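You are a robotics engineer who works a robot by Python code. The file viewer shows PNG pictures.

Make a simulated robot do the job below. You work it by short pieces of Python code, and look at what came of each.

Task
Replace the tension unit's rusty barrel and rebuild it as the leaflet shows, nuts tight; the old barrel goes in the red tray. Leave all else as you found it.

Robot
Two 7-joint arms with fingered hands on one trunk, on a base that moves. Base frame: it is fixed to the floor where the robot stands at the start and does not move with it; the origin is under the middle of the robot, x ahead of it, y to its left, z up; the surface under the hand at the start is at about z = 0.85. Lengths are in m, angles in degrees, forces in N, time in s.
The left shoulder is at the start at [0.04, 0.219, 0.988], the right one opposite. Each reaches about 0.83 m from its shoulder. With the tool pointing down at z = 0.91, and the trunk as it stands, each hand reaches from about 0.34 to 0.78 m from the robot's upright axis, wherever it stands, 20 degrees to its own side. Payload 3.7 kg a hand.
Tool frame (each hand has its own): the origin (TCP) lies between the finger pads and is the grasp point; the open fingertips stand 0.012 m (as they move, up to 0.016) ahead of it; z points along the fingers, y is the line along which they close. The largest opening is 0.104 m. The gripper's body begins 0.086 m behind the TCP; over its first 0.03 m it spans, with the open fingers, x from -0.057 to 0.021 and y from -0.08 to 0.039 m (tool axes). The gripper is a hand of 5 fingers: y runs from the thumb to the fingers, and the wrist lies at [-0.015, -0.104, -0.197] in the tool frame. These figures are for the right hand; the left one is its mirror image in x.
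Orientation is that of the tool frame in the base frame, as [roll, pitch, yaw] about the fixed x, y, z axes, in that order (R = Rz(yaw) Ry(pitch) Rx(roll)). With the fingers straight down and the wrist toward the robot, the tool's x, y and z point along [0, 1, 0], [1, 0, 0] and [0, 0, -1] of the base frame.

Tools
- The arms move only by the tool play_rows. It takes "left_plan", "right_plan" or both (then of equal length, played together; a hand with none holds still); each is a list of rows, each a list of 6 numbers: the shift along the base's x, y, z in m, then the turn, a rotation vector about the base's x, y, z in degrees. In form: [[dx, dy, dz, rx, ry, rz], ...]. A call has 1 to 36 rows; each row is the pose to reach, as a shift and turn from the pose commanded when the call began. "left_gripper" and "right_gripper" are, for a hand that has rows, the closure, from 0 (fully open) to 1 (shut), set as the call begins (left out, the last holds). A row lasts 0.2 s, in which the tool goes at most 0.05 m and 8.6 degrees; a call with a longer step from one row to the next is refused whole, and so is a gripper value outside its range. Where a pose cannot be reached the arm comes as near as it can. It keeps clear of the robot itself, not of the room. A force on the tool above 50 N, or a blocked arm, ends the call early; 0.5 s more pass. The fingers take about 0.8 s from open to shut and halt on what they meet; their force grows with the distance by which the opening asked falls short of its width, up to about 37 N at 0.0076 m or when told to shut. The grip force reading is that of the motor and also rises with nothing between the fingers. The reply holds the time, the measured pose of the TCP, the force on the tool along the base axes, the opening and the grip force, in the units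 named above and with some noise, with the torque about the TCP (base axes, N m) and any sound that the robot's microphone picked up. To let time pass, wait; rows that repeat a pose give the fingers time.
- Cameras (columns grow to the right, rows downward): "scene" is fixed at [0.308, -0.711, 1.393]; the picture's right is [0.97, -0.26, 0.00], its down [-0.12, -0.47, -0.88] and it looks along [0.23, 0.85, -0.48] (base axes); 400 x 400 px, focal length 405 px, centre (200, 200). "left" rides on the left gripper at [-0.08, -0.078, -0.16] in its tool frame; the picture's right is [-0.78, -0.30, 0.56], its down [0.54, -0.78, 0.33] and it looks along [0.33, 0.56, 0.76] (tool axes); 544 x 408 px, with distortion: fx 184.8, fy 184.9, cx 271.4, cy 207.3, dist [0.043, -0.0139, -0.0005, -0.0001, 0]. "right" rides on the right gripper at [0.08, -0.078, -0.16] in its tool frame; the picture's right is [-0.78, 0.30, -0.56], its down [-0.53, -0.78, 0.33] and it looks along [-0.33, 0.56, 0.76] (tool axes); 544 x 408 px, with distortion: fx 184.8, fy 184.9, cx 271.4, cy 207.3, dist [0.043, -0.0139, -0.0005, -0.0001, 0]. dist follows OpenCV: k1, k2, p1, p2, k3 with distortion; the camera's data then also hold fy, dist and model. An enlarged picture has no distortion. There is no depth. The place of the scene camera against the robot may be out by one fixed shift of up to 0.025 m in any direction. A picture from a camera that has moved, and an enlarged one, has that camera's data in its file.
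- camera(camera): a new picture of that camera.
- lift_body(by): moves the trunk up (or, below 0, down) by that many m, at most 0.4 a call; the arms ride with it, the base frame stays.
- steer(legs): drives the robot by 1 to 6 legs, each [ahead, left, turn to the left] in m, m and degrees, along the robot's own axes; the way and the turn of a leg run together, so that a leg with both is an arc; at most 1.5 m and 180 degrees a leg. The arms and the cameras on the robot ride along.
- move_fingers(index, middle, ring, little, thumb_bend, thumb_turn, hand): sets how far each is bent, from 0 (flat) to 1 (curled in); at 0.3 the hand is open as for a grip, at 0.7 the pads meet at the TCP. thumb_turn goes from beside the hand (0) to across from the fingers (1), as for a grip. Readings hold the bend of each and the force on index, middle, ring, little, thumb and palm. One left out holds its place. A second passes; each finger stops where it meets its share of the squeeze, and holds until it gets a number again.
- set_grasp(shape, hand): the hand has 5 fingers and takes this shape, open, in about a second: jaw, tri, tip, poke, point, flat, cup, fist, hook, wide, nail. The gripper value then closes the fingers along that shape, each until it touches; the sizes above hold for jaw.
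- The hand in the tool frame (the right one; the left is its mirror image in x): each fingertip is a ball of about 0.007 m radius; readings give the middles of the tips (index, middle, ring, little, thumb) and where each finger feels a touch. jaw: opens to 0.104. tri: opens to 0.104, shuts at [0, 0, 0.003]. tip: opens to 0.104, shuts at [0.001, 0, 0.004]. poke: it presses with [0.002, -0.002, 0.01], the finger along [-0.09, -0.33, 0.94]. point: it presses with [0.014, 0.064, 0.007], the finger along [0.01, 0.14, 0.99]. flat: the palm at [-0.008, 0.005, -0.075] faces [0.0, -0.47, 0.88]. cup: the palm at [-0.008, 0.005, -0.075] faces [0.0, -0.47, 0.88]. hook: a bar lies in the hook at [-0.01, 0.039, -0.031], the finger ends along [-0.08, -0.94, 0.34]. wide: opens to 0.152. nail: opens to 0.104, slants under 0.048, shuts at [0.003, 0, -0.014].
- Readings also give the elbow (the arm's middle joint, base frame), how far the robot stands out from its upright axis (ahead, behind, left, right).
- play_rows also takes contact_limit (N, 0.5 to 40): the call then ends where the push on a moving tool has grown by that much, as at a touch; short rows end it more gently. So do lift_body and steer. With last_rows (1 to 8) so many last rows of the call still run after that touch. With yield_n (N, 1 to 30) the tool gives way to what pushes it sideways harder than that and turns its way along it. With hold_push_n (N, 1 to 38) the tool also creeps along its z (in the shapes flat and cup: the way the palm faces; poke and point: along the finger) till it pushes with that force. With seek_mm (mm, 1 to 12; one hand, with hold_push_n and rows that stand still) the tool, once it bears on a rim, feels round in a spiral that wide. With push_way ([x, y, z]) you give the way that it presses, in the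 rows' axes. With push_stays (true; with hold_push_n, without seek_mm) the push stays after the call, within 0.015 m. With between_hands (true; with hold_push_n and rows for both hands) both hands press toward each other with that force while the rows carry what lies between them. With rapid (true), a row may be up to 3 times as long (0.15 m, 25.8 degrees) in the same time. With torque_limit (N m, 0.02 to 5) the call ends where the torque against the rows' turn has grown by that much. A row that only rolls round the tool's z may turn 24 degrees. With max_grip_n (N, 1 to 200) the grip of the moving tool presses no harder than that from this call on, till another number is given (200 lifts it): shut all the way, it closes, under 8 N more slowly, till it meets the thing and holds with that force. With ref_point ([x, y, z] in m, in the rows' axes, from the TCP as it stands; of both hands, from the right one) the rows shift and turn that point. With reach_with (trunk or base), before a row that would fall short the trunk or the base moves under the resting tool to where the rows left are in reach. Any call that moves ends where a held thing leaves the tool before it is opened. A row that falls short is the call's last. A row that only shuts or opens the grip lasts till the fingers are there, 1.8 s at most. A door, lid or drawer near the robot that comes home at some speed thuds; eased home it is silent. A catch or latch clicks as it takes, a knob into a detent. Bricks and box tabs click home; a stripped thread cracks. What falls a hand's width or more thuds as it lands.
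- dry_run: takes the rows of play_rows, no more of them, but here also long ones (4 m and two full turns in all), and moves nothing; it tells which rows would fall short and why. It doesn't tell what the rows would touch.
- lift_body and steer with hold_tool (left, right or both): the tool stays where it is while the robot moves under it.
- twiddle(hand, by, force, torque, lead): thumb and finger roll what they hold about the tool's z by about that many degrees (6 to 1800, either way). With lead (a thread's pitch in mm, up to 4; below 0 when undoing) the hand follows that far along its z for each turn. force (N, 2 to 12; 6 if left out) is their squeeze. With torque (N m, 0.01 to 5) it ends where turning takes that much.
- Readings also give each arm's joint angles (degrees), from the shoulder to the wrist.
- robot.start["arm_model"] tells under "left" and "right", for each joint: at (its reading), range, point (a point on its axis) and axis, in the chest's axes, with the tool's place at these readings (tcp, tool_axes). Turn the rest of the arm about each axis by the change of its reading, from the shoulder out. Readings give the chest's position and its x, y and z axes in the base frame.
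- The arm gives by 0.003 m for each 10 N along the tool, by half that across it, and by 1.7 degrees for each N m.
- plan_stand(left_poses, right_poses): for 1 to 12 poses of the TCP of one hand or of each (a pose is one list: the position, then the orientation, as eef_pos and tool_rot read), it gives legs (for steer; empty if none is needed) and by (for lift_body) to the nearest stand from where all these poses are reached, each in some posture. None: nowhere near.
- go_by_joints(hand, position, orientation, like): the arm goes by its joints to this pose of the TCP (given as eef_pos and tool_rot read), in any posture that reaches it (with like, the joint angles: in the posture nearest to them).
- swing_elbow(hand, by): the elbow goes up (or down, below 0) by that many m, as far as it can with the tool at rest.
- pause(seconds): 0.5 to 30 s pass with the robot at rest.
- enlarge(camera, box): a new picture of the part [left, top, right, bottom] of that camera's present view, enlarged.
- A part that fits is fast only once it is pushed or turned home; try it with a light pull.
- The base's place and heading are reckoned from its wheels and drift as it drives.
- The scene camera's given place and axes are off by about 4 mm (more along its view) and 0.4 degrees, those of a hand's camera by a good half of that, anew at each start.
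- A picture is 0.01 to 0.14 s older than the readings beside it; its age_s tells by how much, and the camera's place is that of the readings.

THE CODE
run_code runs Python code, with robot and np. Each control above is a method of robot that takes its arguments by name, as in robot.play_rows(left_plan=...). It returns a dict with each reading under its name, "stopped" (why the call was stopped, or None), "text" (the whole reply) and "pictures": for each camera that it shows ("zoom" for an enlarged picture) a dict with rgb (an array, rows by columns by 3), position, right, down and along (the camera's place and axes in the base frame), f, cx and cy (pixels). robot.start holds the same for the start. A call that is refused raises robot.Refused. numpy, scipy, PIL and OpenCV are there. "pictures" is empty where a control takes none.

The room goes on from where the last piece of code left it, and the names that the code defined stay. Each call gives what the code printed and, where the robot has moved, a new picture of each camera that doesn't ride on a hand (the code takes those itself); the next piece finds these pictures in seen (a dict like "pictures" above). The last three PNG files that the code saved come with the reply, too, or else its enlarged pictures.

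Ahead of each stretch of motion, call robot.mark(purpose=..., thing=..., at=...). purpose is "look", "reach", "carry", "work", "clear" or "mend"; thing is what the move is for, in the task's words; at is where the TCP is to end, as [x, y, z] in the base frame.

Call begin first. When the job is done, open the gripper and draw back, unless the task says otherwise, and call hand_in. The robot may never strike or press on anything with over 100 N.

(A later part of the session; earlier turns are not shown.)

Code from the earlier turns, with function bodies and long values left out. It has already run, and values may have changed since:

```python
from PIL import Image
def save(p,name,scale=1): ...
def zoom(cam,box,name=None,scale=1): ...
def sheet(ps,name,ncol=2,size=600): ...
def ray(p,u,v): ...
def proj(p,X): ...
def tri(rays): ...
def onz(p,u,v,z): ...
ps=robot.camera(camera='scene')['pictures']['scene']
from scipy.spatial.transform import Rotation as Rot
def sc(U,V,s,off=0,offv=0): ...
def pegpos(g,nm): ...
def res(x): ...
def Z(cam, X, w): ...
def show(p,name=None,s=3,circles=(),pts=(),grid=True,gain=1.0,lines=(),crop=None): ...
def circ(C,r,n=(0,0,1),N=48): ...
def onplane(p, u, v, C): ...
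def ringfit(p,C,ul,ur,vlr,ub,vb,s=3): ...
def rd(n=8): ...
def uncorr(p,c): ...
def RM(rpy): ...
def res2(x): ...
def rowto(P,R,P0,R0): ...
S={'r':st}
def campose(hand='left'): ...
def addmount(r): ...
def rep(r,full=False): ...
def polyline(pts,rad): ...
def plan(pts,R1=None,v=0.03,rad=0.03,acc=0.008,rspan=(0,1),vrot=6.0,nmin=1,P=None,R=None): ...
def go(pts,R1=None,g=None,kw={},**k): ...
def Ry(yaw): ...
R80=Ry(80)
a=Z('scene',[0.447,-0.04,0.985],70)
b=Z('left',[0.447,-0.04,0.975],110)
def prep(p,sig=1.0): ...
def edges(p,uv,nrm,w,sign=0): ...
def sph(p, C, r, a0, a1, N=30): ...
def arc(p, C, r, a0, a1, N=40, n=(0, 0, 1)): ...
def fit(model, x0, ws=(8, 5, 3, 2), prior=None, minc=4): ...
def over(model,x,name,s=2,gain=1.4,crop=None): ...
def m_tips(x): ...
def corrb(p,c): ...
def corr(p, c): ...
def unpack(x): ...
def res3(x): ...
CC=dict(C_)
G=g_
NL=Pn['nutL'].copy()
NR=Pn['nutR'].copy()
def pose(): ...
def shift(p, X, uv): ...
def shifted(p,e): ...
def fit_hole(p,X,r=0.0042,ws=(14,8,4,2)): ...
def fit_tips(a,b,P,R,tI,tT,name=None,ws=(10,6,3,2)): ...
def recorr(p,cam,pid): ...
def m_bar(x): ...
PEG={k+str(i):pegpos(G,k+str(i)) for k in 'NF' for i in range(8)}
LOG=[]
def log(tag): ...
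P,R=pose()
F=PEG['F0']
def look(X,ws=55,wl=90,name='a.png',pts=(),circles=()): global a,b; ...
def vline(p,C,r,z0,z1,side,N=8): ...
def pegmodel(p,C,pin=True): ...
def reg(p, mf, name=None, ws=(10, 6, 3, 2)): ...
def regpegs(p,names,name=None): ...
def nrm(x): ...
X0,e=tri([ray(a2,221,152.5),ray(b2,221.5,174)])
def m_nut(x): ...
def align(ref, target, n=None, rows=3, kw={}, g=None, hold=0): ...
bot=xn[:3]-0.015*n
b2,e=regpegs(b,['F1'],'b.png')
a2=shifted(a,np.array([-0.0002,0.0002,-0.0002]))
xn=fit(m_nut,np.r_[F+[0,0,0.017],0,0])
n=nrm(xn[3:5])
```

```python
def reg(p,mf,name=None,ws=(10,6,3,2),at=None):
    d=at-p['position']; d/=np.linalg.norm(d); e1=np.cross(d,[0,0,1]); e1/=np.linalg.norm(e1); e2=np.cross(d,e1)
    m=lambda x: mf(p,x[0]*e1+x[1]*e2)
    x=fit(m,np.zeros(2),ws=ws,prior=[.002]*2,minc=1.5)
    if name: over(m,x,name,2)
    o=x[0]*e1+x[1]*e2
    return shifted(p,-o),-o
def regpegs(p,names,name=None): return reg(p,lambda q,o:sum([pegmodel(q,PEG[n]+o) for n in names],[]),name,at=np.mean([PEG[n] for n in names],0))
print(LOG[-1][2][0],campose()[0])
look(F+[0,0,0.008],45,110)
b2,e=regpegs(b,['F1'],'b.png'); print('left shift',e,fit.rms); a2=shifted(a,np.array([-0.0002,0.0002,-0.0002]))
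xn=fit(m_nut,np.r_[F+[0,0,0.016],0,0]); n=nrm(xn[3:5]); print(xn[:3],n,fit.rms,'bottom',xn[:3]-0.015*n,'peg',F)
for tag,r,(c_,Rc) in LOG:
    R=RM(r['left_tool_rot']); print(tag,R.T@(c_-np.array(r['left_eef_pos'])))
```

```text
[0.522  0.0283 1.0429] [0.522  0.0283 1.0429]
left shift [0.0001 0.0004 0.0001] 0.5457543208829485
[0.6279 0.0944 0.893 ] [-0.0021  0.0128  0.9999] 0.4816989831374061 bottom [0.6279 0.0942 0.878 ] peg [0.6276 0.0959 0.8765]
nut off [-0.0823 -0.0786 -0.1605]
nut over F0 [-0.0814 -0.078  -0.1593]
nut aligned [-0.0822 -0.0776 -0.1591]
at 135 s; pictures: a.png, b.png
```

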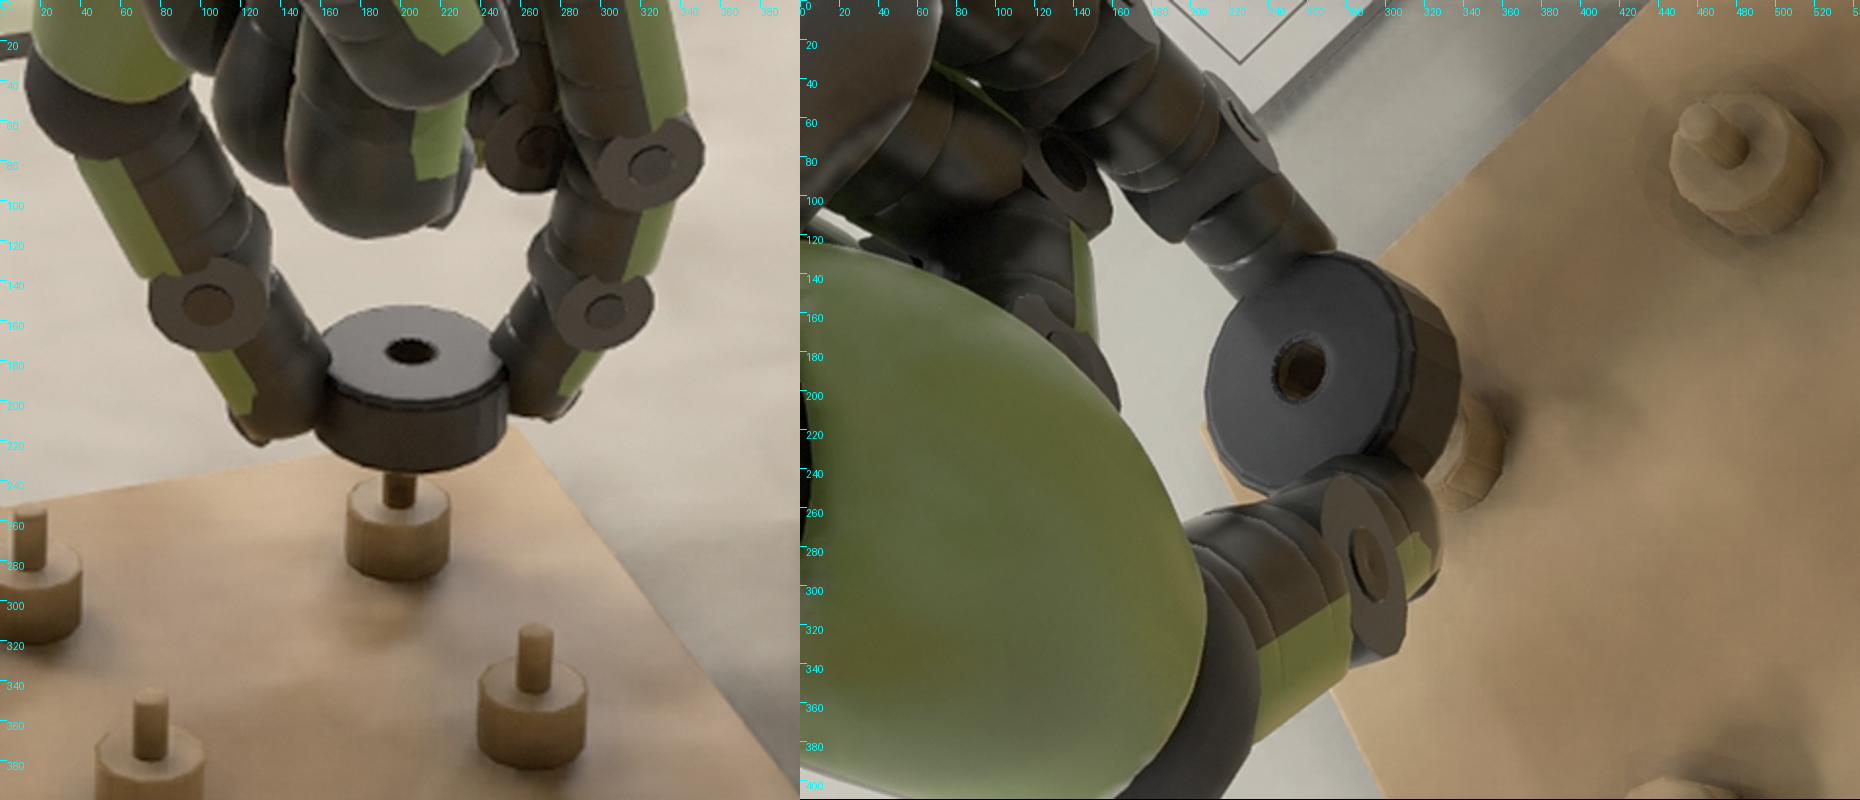

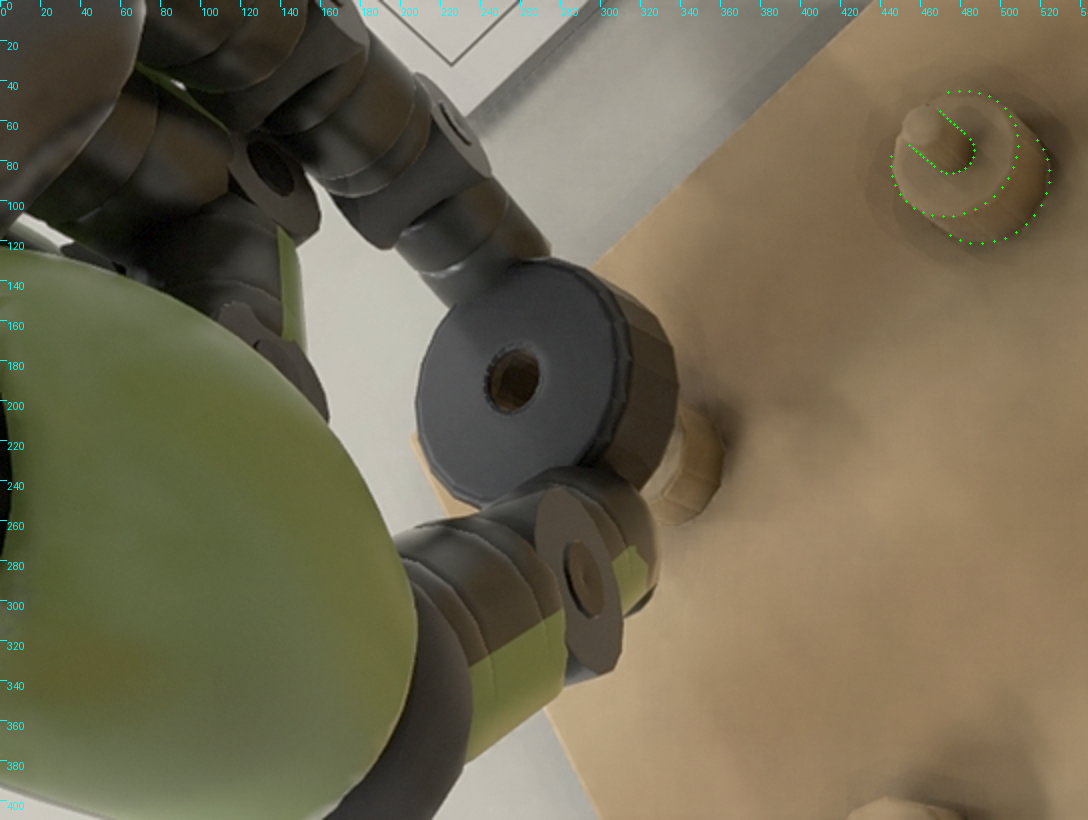

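```python
rows=[[-0.0002,0.001,-0.001,0,0,0]]+[[-0.0002,0.0011,-z,0,0,0] for z in (0.003,0.006,0.009,0.011,0.013,0.015)]
r=rep(robot.play_rows(left_plan=rows,contact_limit=3)); print(r['text'].split('chest axes')[1])
look(F+[0,0,0.0],45,110,pts=[F])
```

```text
t 136.8 stop stopped in row 7 (left hand): the force on the tool changed by as much as was asked; the commanded pose now lies on the row's line, as far along as the tool got pos [0.6233, 0.096, 0.8802] [176.3, -0.4, 80.2] F [-0.7, 0.0, 0.8] open 0.0225 ff 37.1 [29.7, 0.1, 0.0, 0.0, 29.6, 0.0] 
  tips [0.001, 0.0216, 0.0031] [0.0082, -0.0023, -0.0589] [0.0005, -0.0116, 0.0011] {'left_touch': [[0.0003, 0.0188, 0.0027], None, None, None, [0.0011, -0.0082, 0.0022]]}
: [[1.0, 0.0, -0.0017], [0.0, 1.0, 0.0005], [0.0017, -0.0005, 1.0]]
stopped in row 7 (left hand): the force on the tool changed by as much as was asked; the commanded pose now lies on the row's line, as far along as the tool got
at 137 s; pictures: scene, a.png
```

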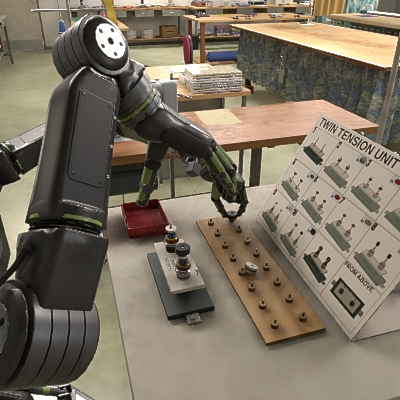

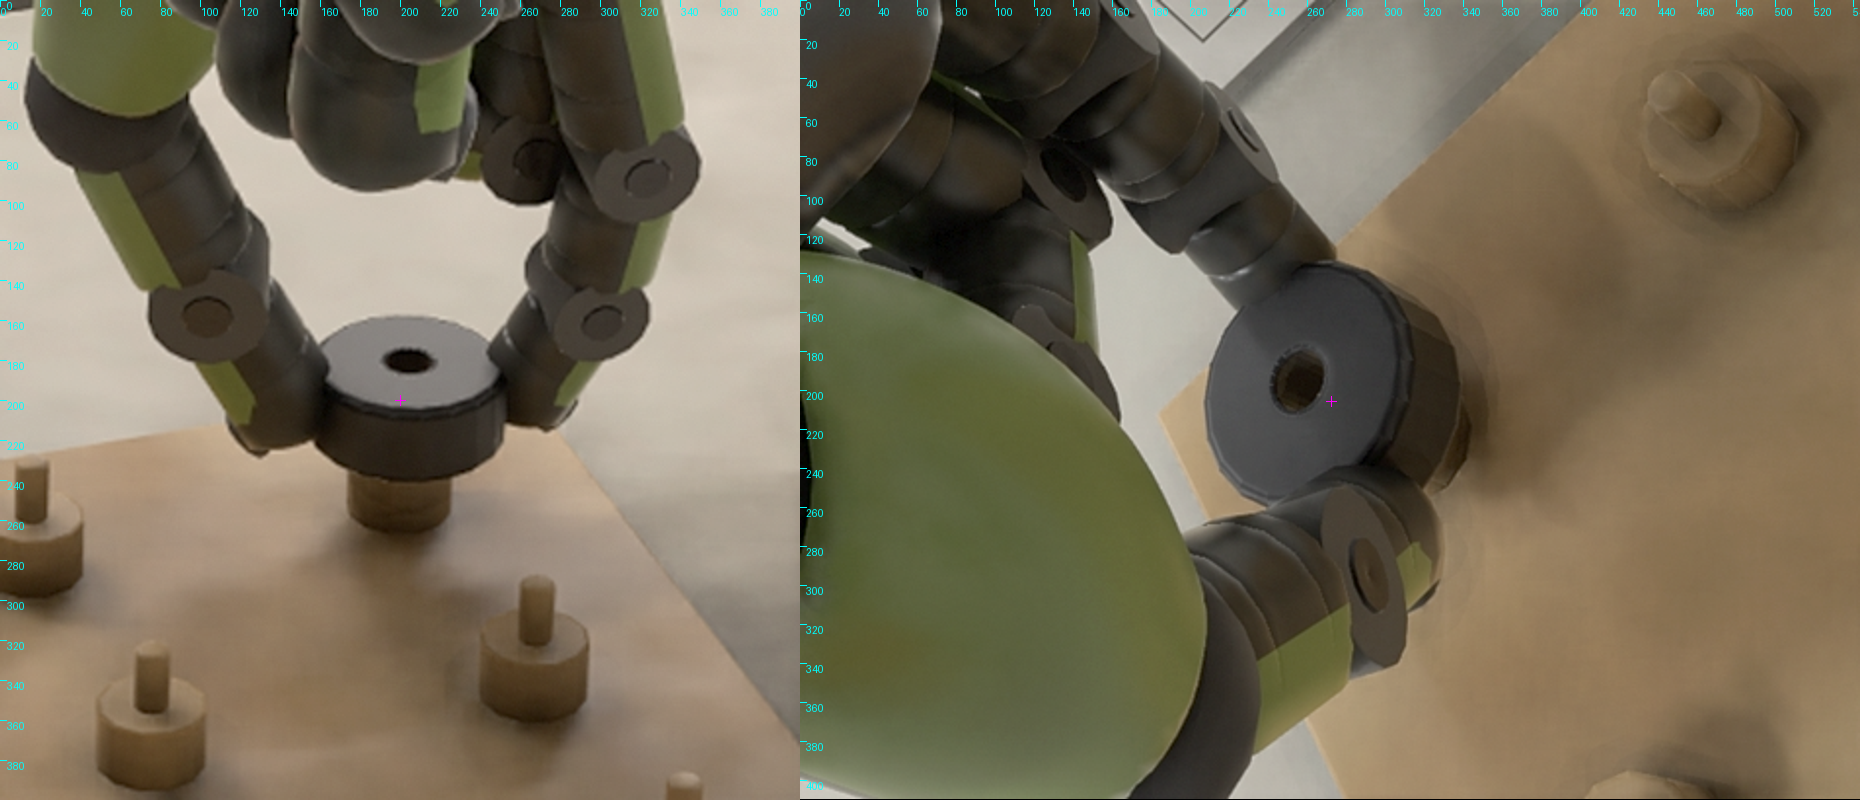

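```python
AX=NL[:2].copy()
p=Z('scene',NL-[0,0,0.03],45)
for nm,aa in dict(studtop=(470,518,247,494,260),whitetop=(377,620,365,500,430),whitebot=(378,621,410,502,475),spring=(412,599,570,505,607),brasstop=(371,643,562,507,640),brassbot=(372,643,595,510,668),feltbot=(385,634,630,511,699),updisctop=(341,677,635,512,727),lowdiscbot=(345,679,705,515,800),barreltop=(375,657,760,518,822),barrelbot=(381,657,850,521,927)).items():
    r_,c_,z_=ringfit(p,NL,*aa,s=2.5); print(nm,round(r_*1000,1),c_,round(z_,4))
robot.mark(purpose='clear',thing='nut',at=[0.626,0.096,0.91])
rep(robot.play_rows(left_plan=[[0.003,-0.0005,0,0,0,0],[0.004,-0.0007,0,0,0,0]],left_gripper=0.63))
robot.mark(purpose='reach',thing='white washer',at=[float(AX[0]),float(AX[1]),0.955])
P,R=pose()
r=go([[P[0],P[1],0.93],[AX[0]+0.03,AX[1]+0.02,1.012],[AX[0],AX[1],1.0],[AX[0],AX[1],0.966]],R80,v=0.04,rad=[(0.025,0.04),(0.05,0.02),(0.015,0.015)],rspan=(0.15,0.7)); log('over white')
look(np.r_[AX,0.952],50,100,pts=[np.r_[AX,0.968]])
```

```text
studtop 2.2 [ 0.448  -0.0414  0.9671] 0.967
whitetop 11.1 [ 0.448  -0.0414  0.9544] 0.9545
whitebot 11.1 [ 0.4479 -0.0414  0.9495] 0.9497
spring 8.6 [ 0.4479 -0.0414  0.9319] 0.9336
brasstop 12.5 [ 0.448  -0.0414  0.9327] 0.9326
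brassbot 12.5 [ 0.448  -0.0414  0.9291] 0.9295
feltbot 11.5 [ 0.448  -0.0414  0.9252] 0.9254
updisctop 15.6 [ 0.448  -0.0414  0.9246] 0.9251
lowdiscbot 15.5 [ 0.448  -0.0414  0.9167] 0.9169
barreltop 13.2 [ 0.4481 -0.0414  0.9104] 0.9128
barrelbot 13.0 [ 0.4481 -0.0414  0.9001] 0.9007
t 137.8 stop None pos [0.6252, 0.0953, 0.8778] [176.3, -0.4, 80.1] F [-0.2, -0.1, 0.2] open 0.0414 ff 0.0 [0.1, 0.0, 0.0, 0.0, 0.0, 0.0] 
  tips [-0.0004, 0.0284, 0.0039] [0.0079, -0.0022, -0.0524] [0.0012, -0.0287, 0.0024] {}
t 141.4 stop None pos [0.4503, -0.0397, 0.9678] [179.9, 0.0, 80.1] F [0.3, 0.1, 0.6] open 0.04 ff 0.0 [0.0, 0.1, 0.1, 0.0, 0.1, 0.0] 
  tips [0.0002, 0.0261, 0.0039] [0.0095, -0.0041, -0.0473] [0.0, -0.026, 0.0027] {}
at 141 s; pictures: scene, a.png
```

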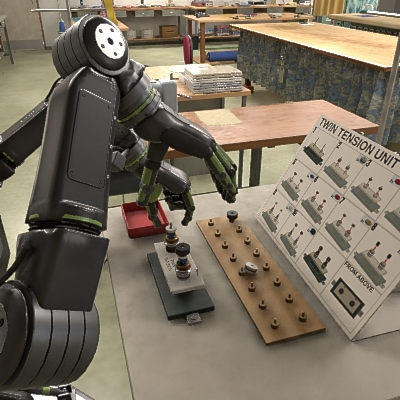

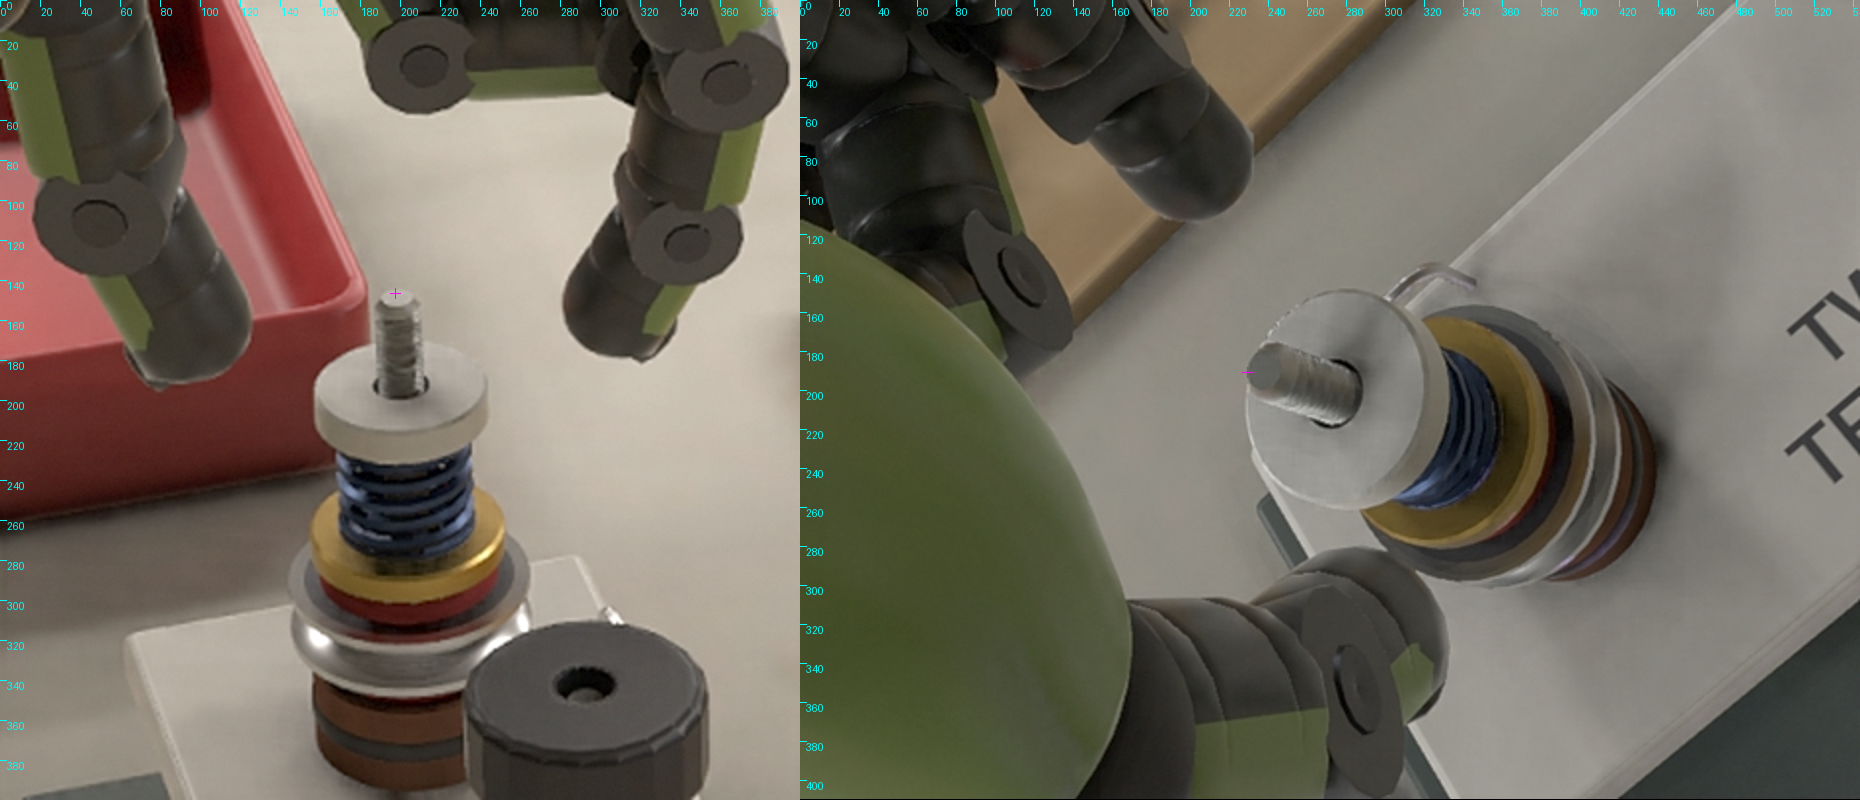

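```python
AX=np.array([0.4479,-0.0414]); ST=np.r_[AX,0.967]
def studmodel(p,C,zlow):
    return [(p,arc(p,C-[0,0,0.0008],0.003,100,260,N=20),0),(p,arc(p,C,0.0022,0,360,N=20),0),(p,vline(p,C,0.003,zlow+(C[2]-0.967),C[2]-0.001,1,N=16),0),(p,vline(p,C,0.003,zlow+(C[2]-0.967),C[2]-0.001,-1,N=16),0)]
def nutRmodel(p,o):
    C=NR+[0.0002,0,0]+o
    return [(p,arc(p,C,0.0035,0,360),1),(p,arc(p,C-[0,0,0.0006],0.0138,100,260),1),(p,arc(p,C,0.013,-60,60),0)]
def regstud(p,zlow,name=None,extra=lambda q,o:[]): return reg(p,lambda q,o:studmodel(q,ST+o,zlow)+extra(q,o),name,at=ST)
def campose_tcp():
    c_,Rc=campose(); P,R=pose(); return c_-R@np.array([-0.082,-0.0779,-0.1591])
def tips(b2,a2=None,name=None):
    P,R=pose(); tI,tT=np.array(S['r']['left_fingertips'][0]),np.array(S['r']['left_fingertips'][4])
    I,T=fit_tips(a if a2 is None else a2,b2,P,R,tI,tT,name); m=(I+T)/2; off=R@(tI+tT)/2
    print('vision I',I,'T',T,'-> tcp',m-off,' read',P,' cam',campose_tcp()); return I,T
b2,e=regstud(b,0.956,'b.png',lambda q,o:[(q,arc(q,np.r_[AX,0.9545]+o,0.011,0,360),0)]); print(e)
I,T=tips(b2,name='a.png')
bb=Z('left',NR,70); print('by nutR',reg(bb,nutRmodel,at=NR)[1])
```

```text
[0.0006 0.0011 0.0008]
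vision I [ 0.4754 -0.0444  0.9641] T [ 0.422  -0.0359  0.9654] -> tcp [ 0.4486 -0.0402  0.968 ]  read [ 0.4503 -0.0397  0.9678]  cam [ 0.4485 -0.0413  0.9661]
by nutR [0.0009 0.0008 0.0005]
at 141 s; pictures: b.png, a.png
```

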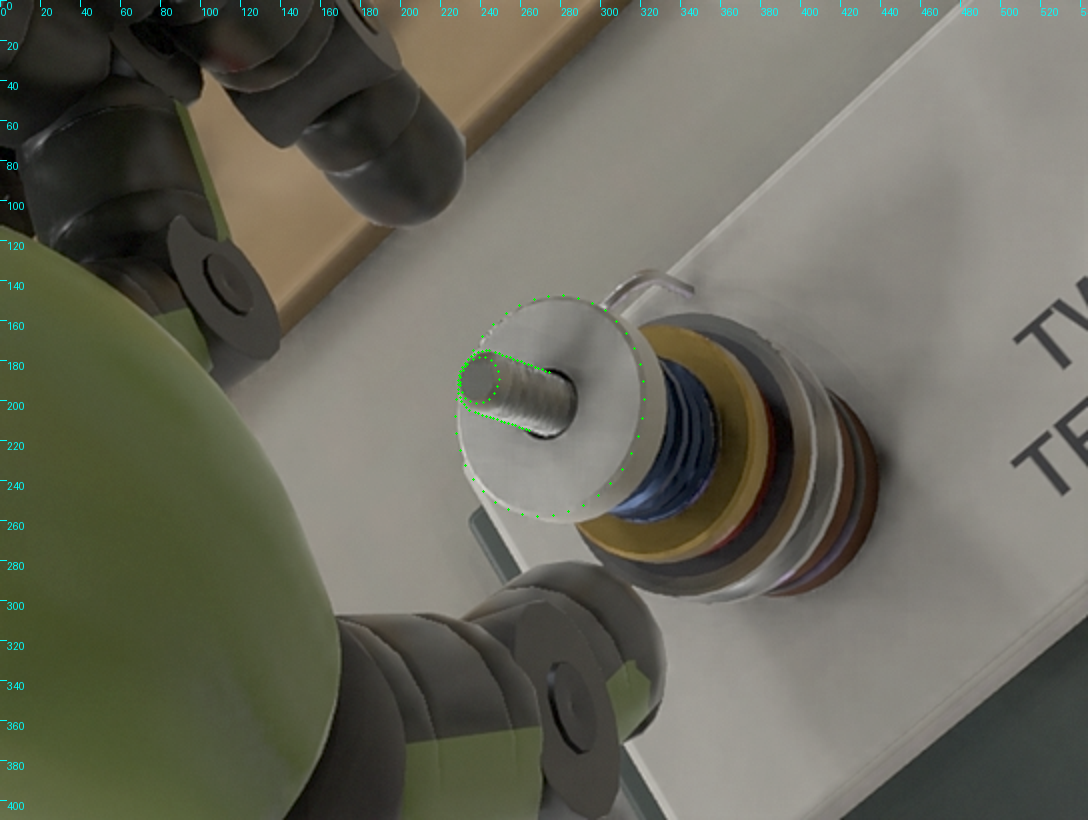

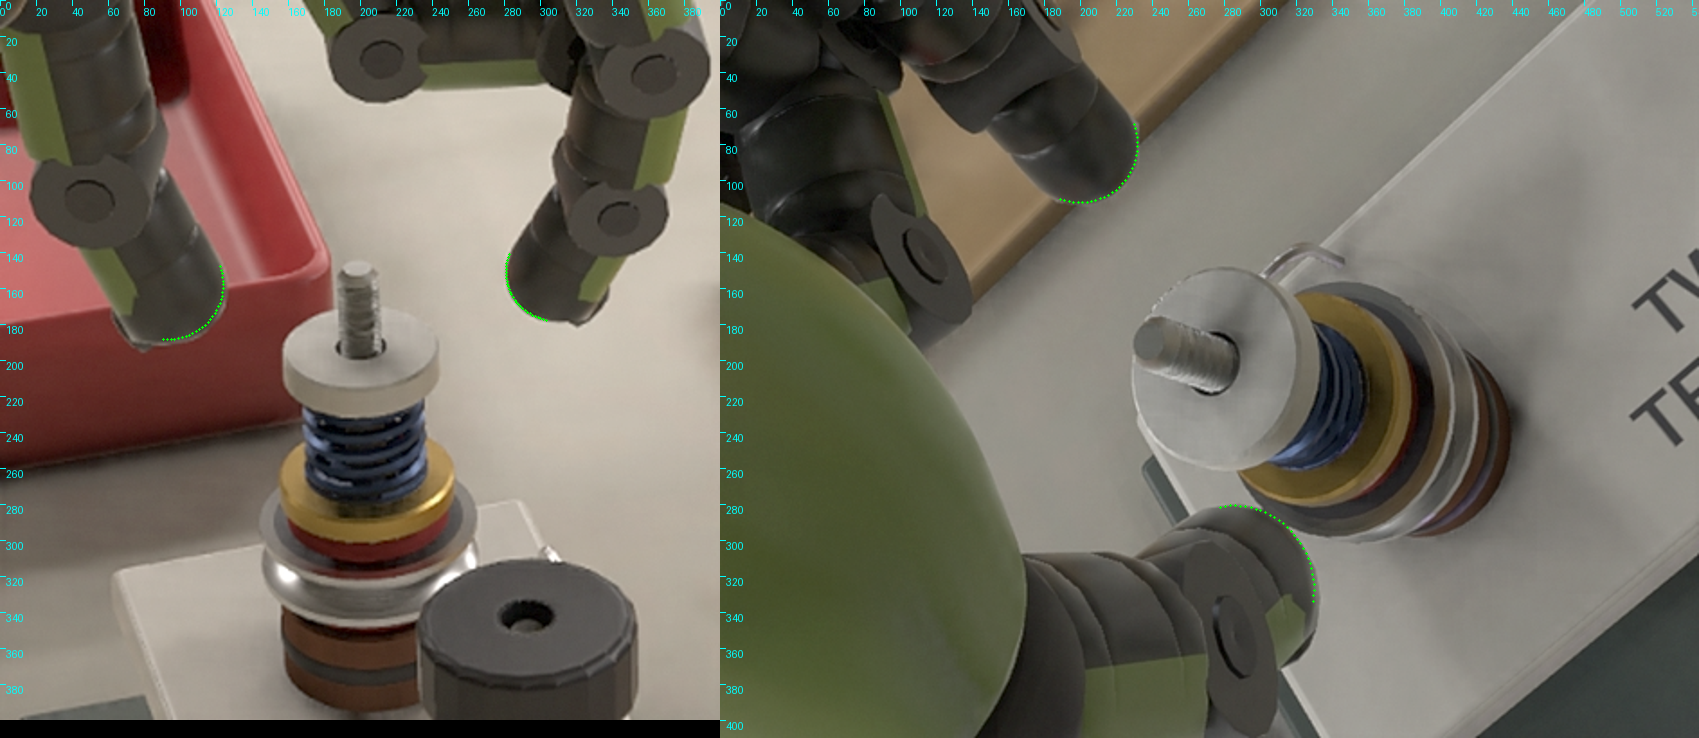

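```python
print(a['age_s'],b['age_s'])
r=rep(robot.pause(seconds=0.5))
look(np.r_[AX,0.952],50,100); print(a['age_s'],b['age_s'])
b2,e=regstud(b,0.956,None,lambda q,o:[(q,arc(q,np.r_[AX,0.9545]+o,0.011,0,360),0)]); print(e)
I,T=tips(b2)
bb=Z('left',NR,70); print('by nutR',reg(bb,nutRmodel,at=NR)[1])
import os; os.remove('a.png')
```

```text
0.016 0.04
t 141.9 stop None pos [0.4503, -0.0397, 0.9681] [179.9, 0.0, 80.1] F [-0.1, 0.7, -0.3] open 0.04 ff 0.0 [0.0, 0.1, 0.0, 0.0, 0.1, 0.0] 
  tips [0.0002, 0.0261, 0.0039] [0.0095, -0.0041, -0.0473] [0.0, -0.026, 0.0027] {}
0.024 0.014
[0.0005 0.0011 0.0008]
vision I [ 0.4754 -0.0443  0.9644] T [ 0.422  -0.0359  0.9657] -> tcp [ 0.4486 -0.0402  0.9683]  read [ 0.4503 -0.0397  0.9681]  cam [ 0.4486 -0.0412  0.9664]
by nutR [0.0009 0.0007 0.0004]
at 142 s; pictures: scene, 188_zoom.png, 190_zoom.png, 193_zoom.png
```

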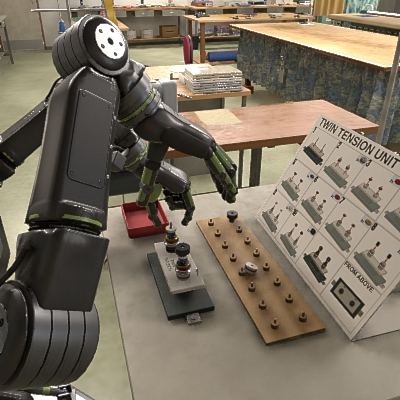

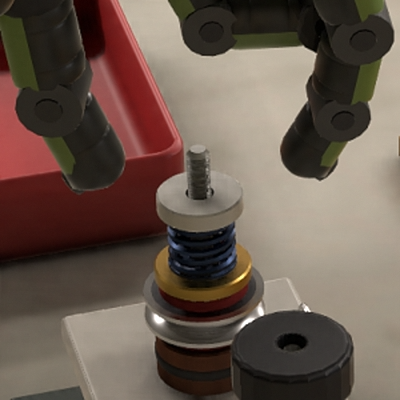

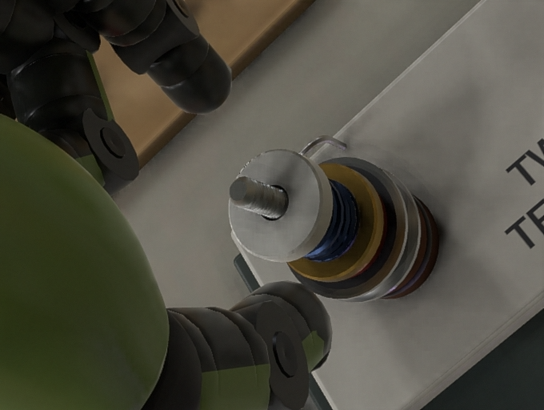

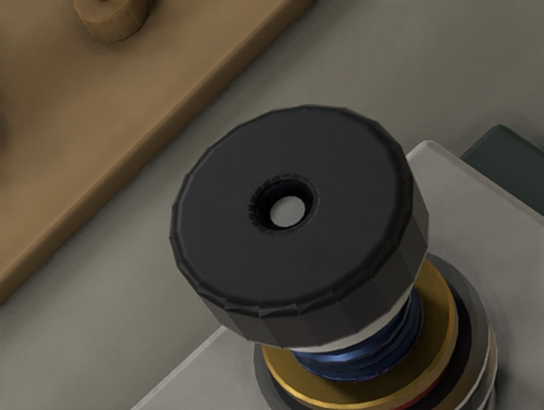

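```python
EST={'P':np.array([0.4486,-0.0402,0.9683]),'R':R80.copy()}
def pose(): return EST['P'].copy(),EST['R'].copy()
def play(rows,g=None,**kw):
    a_=dict(left_plan=[list(map(float,r)) for r in rows],**kw)
    if g is not None: a_['left_gripper']=float(g)
    r=rep(robot.play_rows(**a_)); l=np.array(rows[-1],float); dR=Rot.from_rotvec(np.radians(l[3:])).as_matrix()
    ref=np.array(kw.get('ref_point',[0,0,0]))
    EST['P']=EST['P']+ref+l[:3]-dR@ref; EST['R']=dR@EST['R']
    if r['stopped'] or kw.get('hold_push_n') or kw.get('yield_n'):
        EST['P']=(np.array(r['left_eef_pos'])+campose_tcp())/2
        if np.any(l[3:]): EST['R']=RM(r['left_tool_rot'])
    return r
def go(pts,R1=None,g=None,kw={},**k): return play(plan(pts,R1,**k),g,**kw)
def campose_tcp():
    c_,Rc=campose(); return c_-RM(S['r']['left_tool_rot'])@np.array([-0.082,-0.0779,-0.1591])
def align(ref,target,n=None,rows=3,kw={},g=None):
    P,R=pose(); rv=np.zeros(3)
    if n is not None:
        ax=np.cross(n,[0,0,1]); rv=np.degrees(ax/np.linalg.norm(ax)*np.arcsin(np.linalg.norm(ax)))
    d=np.array(target)-ref; t=np.arange(1,rows+1)/rows; f=3*t**2-2*t**3
    return play([np.r_[d*k,rv*k] for k in f],g,ref_point=list(map(float,ref-P)),**kw)
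def tips(b2,a2=None,name=None,upd=True):
    P,R=pose(); tI,tT=np.array(S['r']['left_fingertips'][0]),np.array(S['r']['left_fingertips'][4])
    I,T=fit_tips(a if a2 is None else a2,b2,P,R,tI,tT,name); m=(I+T)/2; tcp=m-R@np.array([0,0,0.0033])
    print('vision I',I,'T',T,'-> tcp',tcp,' est',P,' read',np.array(S['r']['left_eef_pos']),' cam',campose_tcp())
    if upd: EST['P']=tcp
    return I,T
def G_(w): return 1-w/0.104
go([np.r_[AX,0.9553]],g=G_(0.030),acc=0.006)
look(np.r_[AX,0.952],50,100)
bb=Z('left',NR,70); e=reg(bb,nutRmodel,at=NR)[1]; print(e)
b2,e=regstud(b,0.956,None,lambda q,o:[(q,arc(q,np.r_[AX,0.9545]+o,0.011,-60,60),0)]); print(e)
I,T=tips(b2,name='a.png')
```

```text
t 143.2 stop None pos [0.449, -0.0428, 0.9539] [180.0, 0.0, 80.1] F [-0.3, -0.7, 0.3] open 0.0278 ff 0.1 [0.0, 0.1, 0.0, 0.1, 0.0, 0.0] 
  tips [0.0, 0.024, 0.0058] [0.0084, -0.0037, -0.0468] [0.0, -0.0296, 0.0044] {}
[0.0002 0.0003 0.0001]
[-0.0004  0.0004 -0.0001]
vision I [ 0.4733 -0.0455  0.9497] T [ 0.4196 -0.0366  0.9514] -> tcp [ 0.4464 -0.0411  0.9539]  est [ 0.4479 -0.0414  0.9553]  read [ 0.449  -0.0428  0.9539]  cam [ 0.448  -0.0415  0.9543]
at 143 s; pictures: scene, a.png
```

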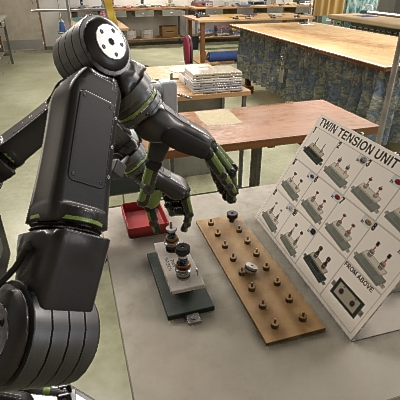

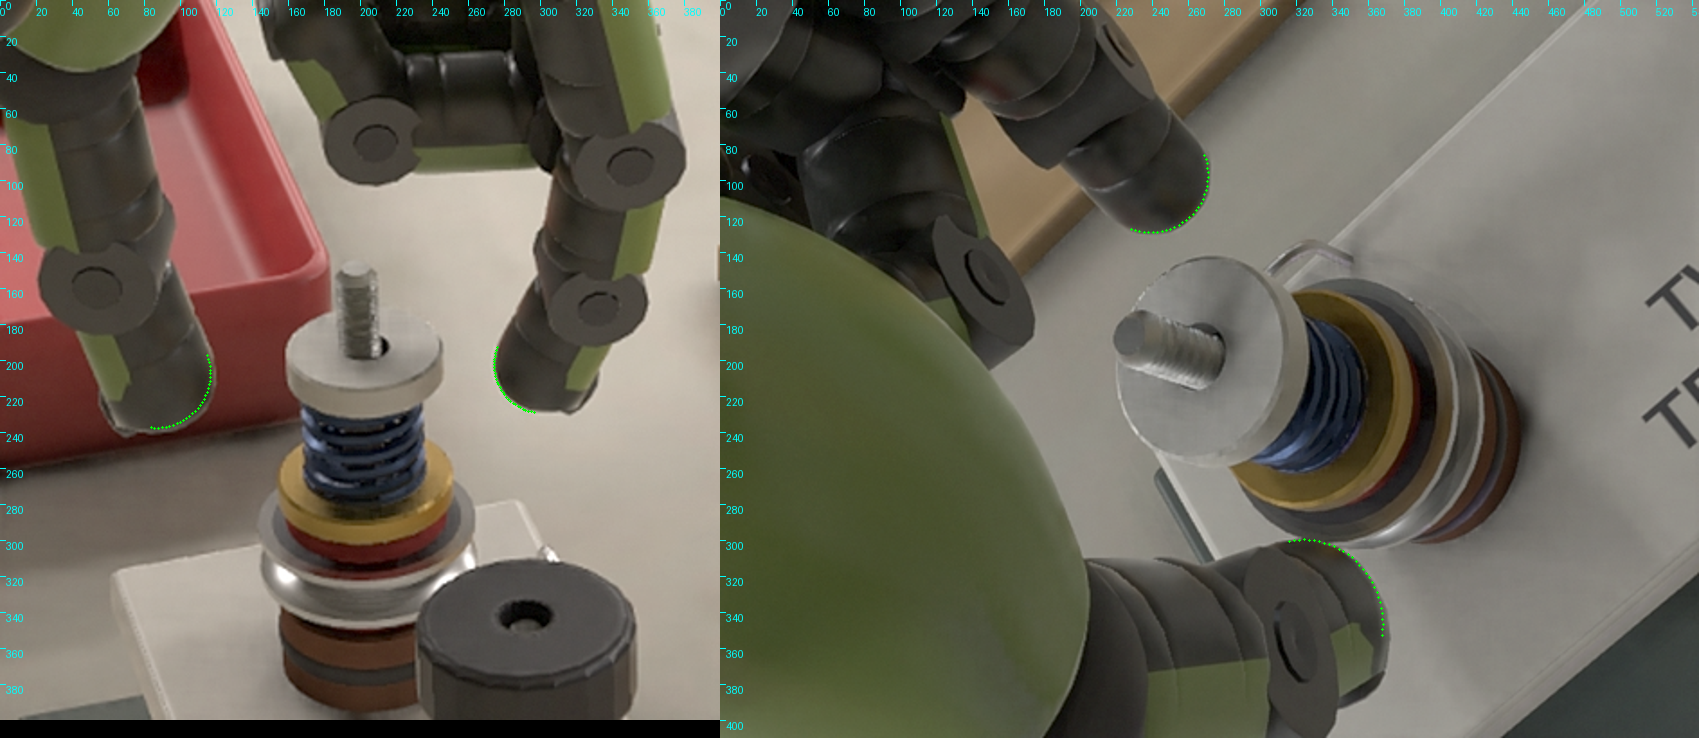

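```python
print(S['r']['text'])
for t,r,_ in LOG: print(t,r['left_opening'],r['left_bend'],r['left_fingertips'][0],r['left_fingertips'][4])
look(np.r_[AX,0.97],90,160)
```

```text
time: 143.2
left_eef_pos: [0.449, -0.0428, 0.9539]
left_tool_rot: [180.0, 0.0, 80.1]
left_force: [-0.3, -0.7, 0.3]
left_wrist_torque: [0.02, 0.01, -0.01]
left_opening: 0.0278
left_finger_force: 0.1
left_shape: tip
left_bend: [0.55, 0.93, 0.95, 0.96, 0.57, 1.0]
left_finger forces: [0.0, 0.1, 0.0, 0.1, 0.0, 0.0]
left_fingertips: [[0.0, 0.024, 0.0058], [0.0084, -0.0037, -0.0468], [0.0257, -0.007, -0.055], [0.0361, -0.0082, -0.0622], [0.0, -0.0296, 0.0044]]
left_joint angles: [122.9, 15.0, -95.4, 102.1, 85.4, -78.5, 79.5]
left_elbow: [0.3024, 0.2817, 1.1579]
right_eef_pos: [0.4376, -0.2272, 1.1257]
right_tool_rot: [-179.7, -0.1, 90.0]
right_force: [0.0, -0.2, 0.2]
right_wrist_torque: [-0.01, -0.02, 0.01]
right_opening: 0.104
right_finger_force: 0.1
right_shape: jaw
right_bend: [0.3, 0.3, 0.3, 0.3, 0.3, 0.97]
right_finger forces: [0.0, 0.1, 0.1, 0.0, 0.0, 0.0]
right_fingertips: [[0.0065, 0.0582, 0.0032], [-0.0106, 0.0595, 0.0038], [-0.0282, 0.0588, 0.0005], [-0.0432, 0.0567, -0.0188], [0.0005, -0.0587, 0.0028]]
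right_joint angles: [117.5, 43.3, -58.7, 94.1, -95.6, 115.1, -132.3]
right_elbow: [0.2514, -0.4244, 1.1098]
left joints allow a turn about the tool's z of: [150.0, -90.0]
trunk travel left (down, up): [-0.226, 0.246]
robot x, y, heading: [-0.0017, -0.0001, -0.1]
stands out: [0.514, 0.427, 0.335, 0.504]
chest position: [0.0024, -0.0016, 0.989]
chest axes: [[1.0, 0.0, -0.0017], [0.0, 1.0, 0.0012], [0.0017, -0.0012, 1.0]]
nut off 0.0235 [0.61, 1.0, 1.0, 1.0, 0.62, 1.0] [-0.0001, 0.018, 0.0038] [-0.0001, -0.0189, 0.0023]
nut over F0 0.0225 [0.58, 1.0, 1.0, 1.0, 0.64, 1.0] [0.001, 0.0216, 0.0031] [0.0008, -0.0118, 0.0012]
nut aligned 0.0225 [0.58, 1.0, 1.0, 1.0, 0.64, 1.0] [0.001, 0.0216, 0.0031] [0.0005, -0.0116, 0.0011]
over white 0.04 [0.55, 0.93, 0.95, 0.96, 0.54, 1.0] [0.0002, 0.0261, 0.0039] [0.0, -0.026, 0.0027]
at 143 s; pictures: a.png
```

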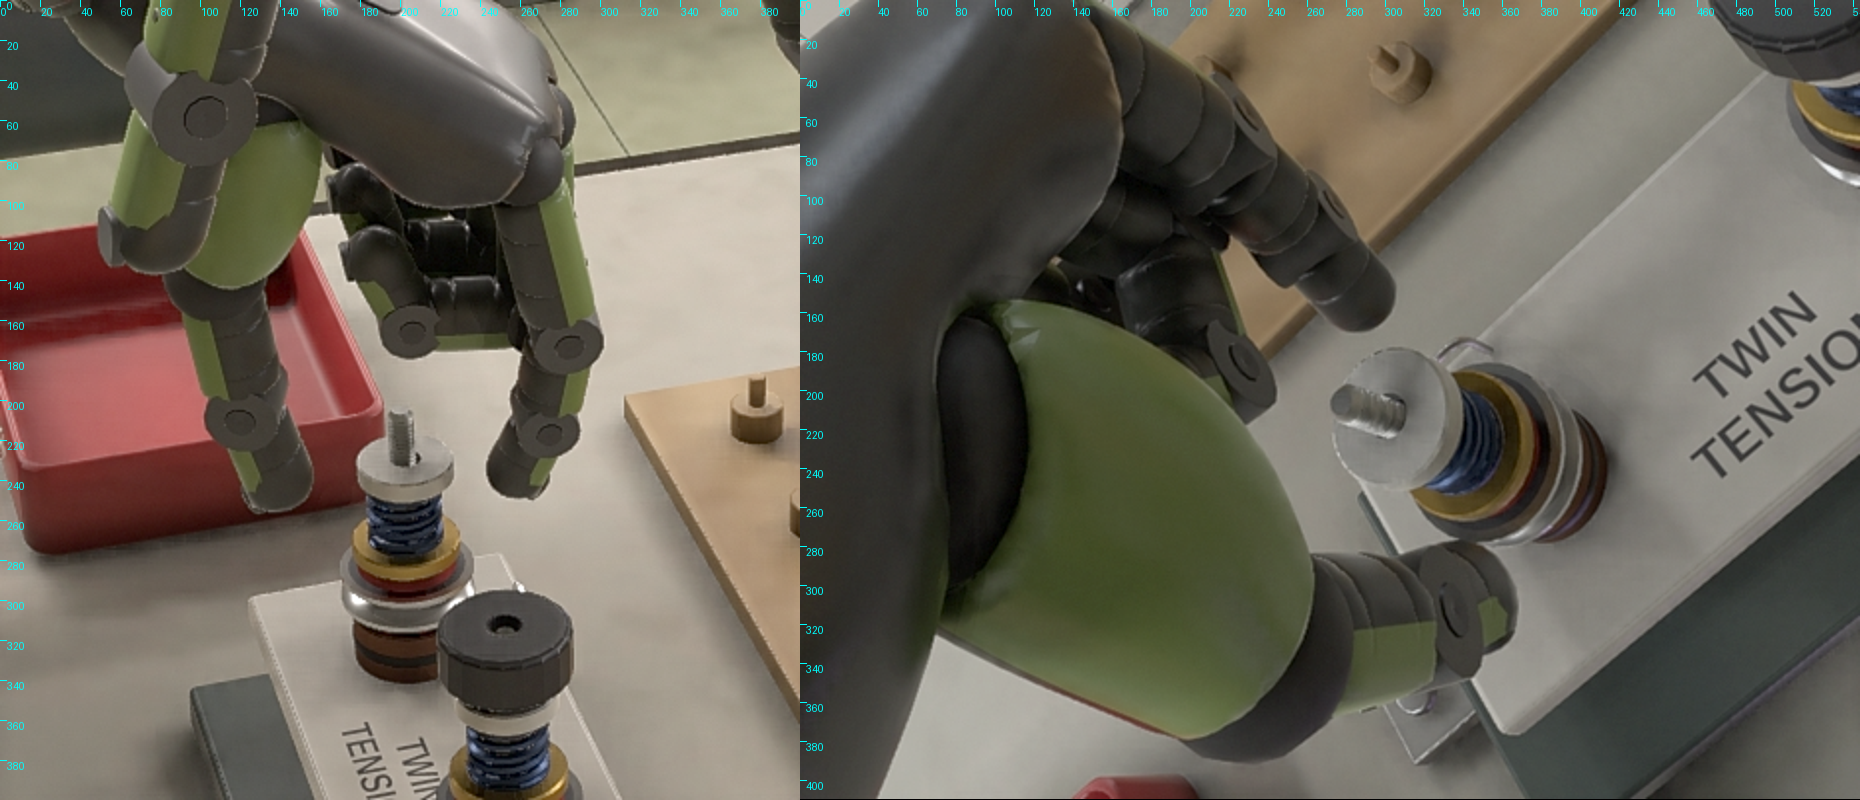

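```python
def tips(b2,a2=None,name=None,upd=True):
    P,R=pose(); tI,tT=np.array(S['r']['left_fingertips'][0]),np.array(S['r']['left_fingertips'][4])
    I,T=fit_tips(a if a2 is None else a2,b2,P,R,tI,tT,name); m=(I+T)/2; tcp=m-R@(tI+tT)/2
    print('vision I',I,'T',T,'-> tcp',tcp,' est',P,' read',np.array(S['r']['left_eef_pos']),' cam',campose_tcp())
    if upd: EST['P']=tcp
    return I,T
EST['P']=np.array([0.4488,-0.0416,0.9553])
robot.mark(purpose='reach',thing='white washer',at=[0.448,-0.0414,0.9553])
r=play([[-0.0007,0.0001,0,0,0,0]],g=1.0,max_grip_n=5)
look(np.r_[AX,0.952],50,100)
```

```text
t 144.5 stop None pos [0.4488, -0.0425, 0.9559] [179.9, 0.0, 80.1] F [-0.1, 0.3, 0.1] open 0.0156 ff 5.0 [3.9, 0.0, 0.1, 0.1, 3.6, 0.0] 
  tips [-0.0003, 0.0138, 0.0036] [0.0077, -0.005, -0.052] [-0.0004, -0.0141, 0.0033] {'left_touch': [[-0.0004, 0.0103, 0.0037], None, None, None, [-0.0018, -0.0098, 0.003]]}
at 144 s; pictures: scene, a.png
```

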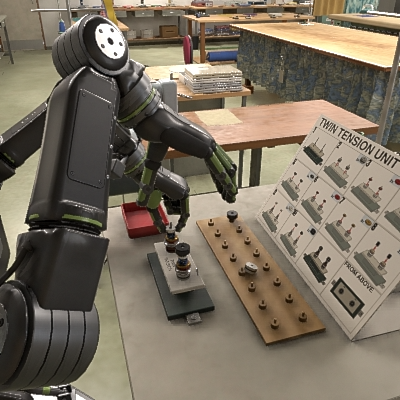

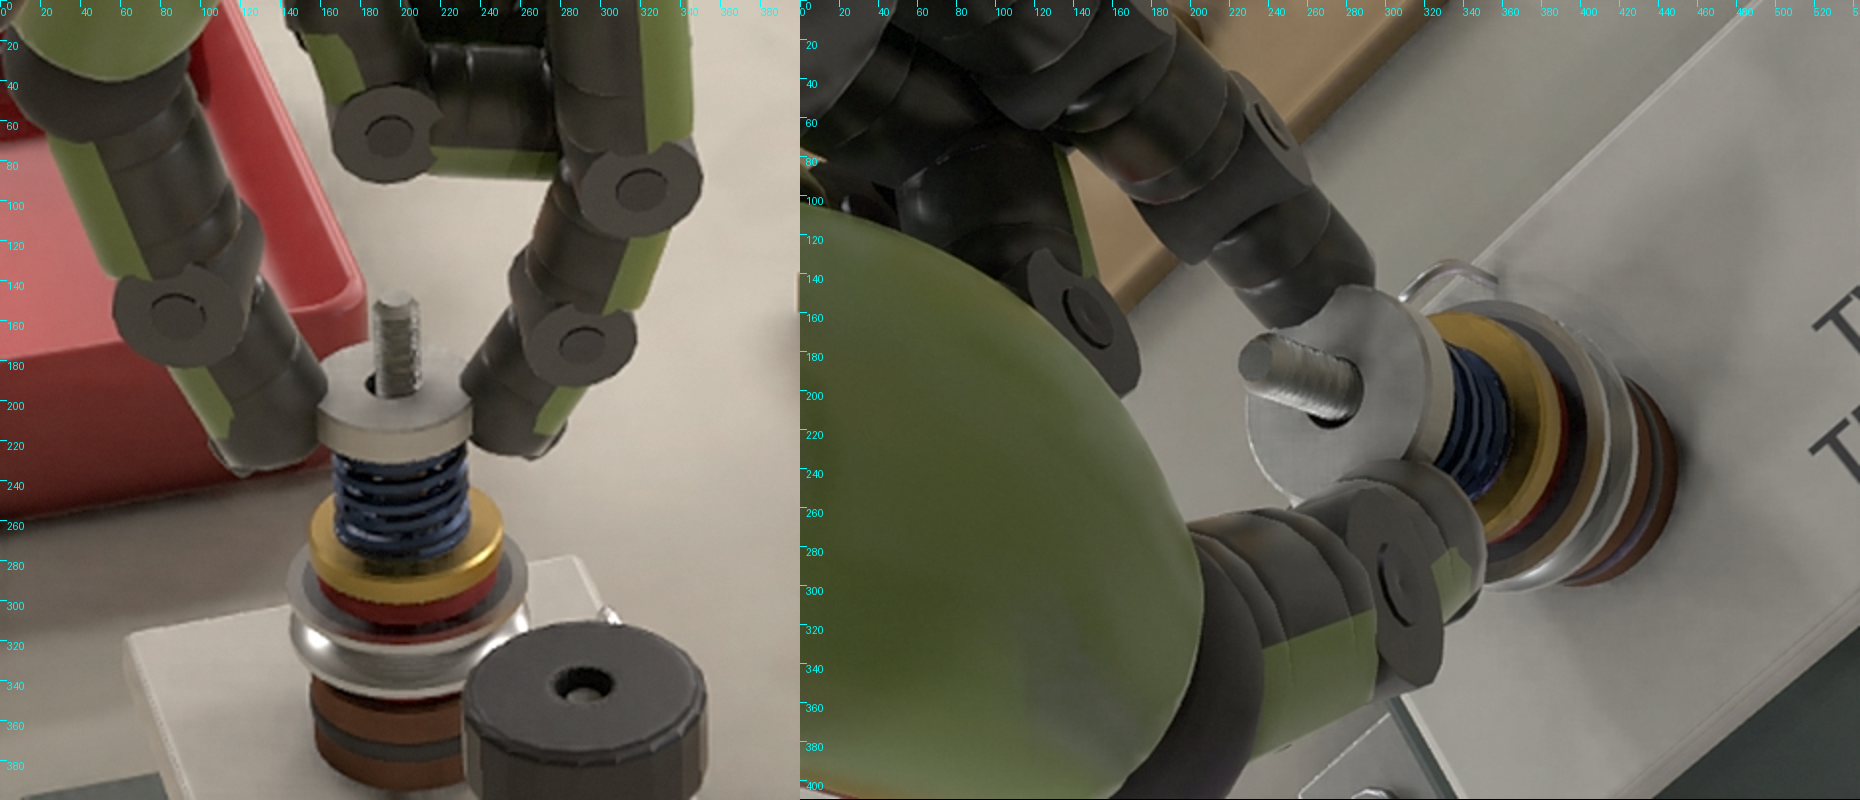

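```python
def carry_to_peg(pk,dzb,thing,gap=0.005,R1=None,zb=None):
    # dzb: TCP height over the part's underside
    P,R=pose(); F=PEG[pk]; ztop=0.967+dzb+0.005
    robot.mark(purpose='carry',thing=thing,at=[float(F[0]),float(F[1]),float(0.868+dzb)])
    u=(F-P)[:2]; u/=np.linalg.norm(u)
    pts=[[P[0],P[1],ztop+0.015],[*(P[:2]+u*0.05),ztop+0.012],[F[0],F[1],0.935+dzb],[F[0],F[1],F[2]+dzb+gap]]
    return go(pts,R1,v=0.032,rad=[(0.015,0.025),(0.025,0.04),(0.05,0.03)],acc=0.005,rspan=(0.35,0.9))
def ringmodel(a2,b2,r,h,rh=0.0035,ra=None):
    def m(x):
        n=nrm(x[3:5]); C=x[:3]
        return [(a2,arc(a2,C,rh,0,360,n=n),0),(b2,arc(b2,C,rh,0,360,n=n),0),(a2,arc(a2,C-n*h,r,-55,55,n=n),0),(a2,arc(a2,C,r,135,225,n=n),0),(a2,arc(a2,C,r,-55,55,n=n),0),
                (b2,arc(b2,C,r,185,255,n=n),0),(b2,arc(b2,C-n*h,r,10,75,n=n),0),(b2,arc(b2,C,r,10,75,n=n),0)]
    return m
r=carry_to_peg('F1',0.0056,'white washer'); log('white over F1')
F=PEG['F1']; look(F+[0,0,0.006],45,120,pts=[EST['P']+[0,0,-0.0008]])
```

```text
t 148.8 stop None pos [0.6306, 0.0451, 0.8873] [179.9, 0.1, 80.1] F [0.1, 0.2, -0.1] open 0.0157 ff 5.5 [4.5, 0.0, 0.0, 0.1, 4.5, 0.0] 
  tips [-0.0003, 0.0138, 0.0036] [0.0082, -0.0023, -0.0573] [-0.0004, -0.0141, 0.0033] {'left_touch': [[-0.0002, 0.0102, 0.0044], None, None, None, [0.0004, -0.0103, 0.0038]]}
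at 149 s; pictures: scene, a.png
```

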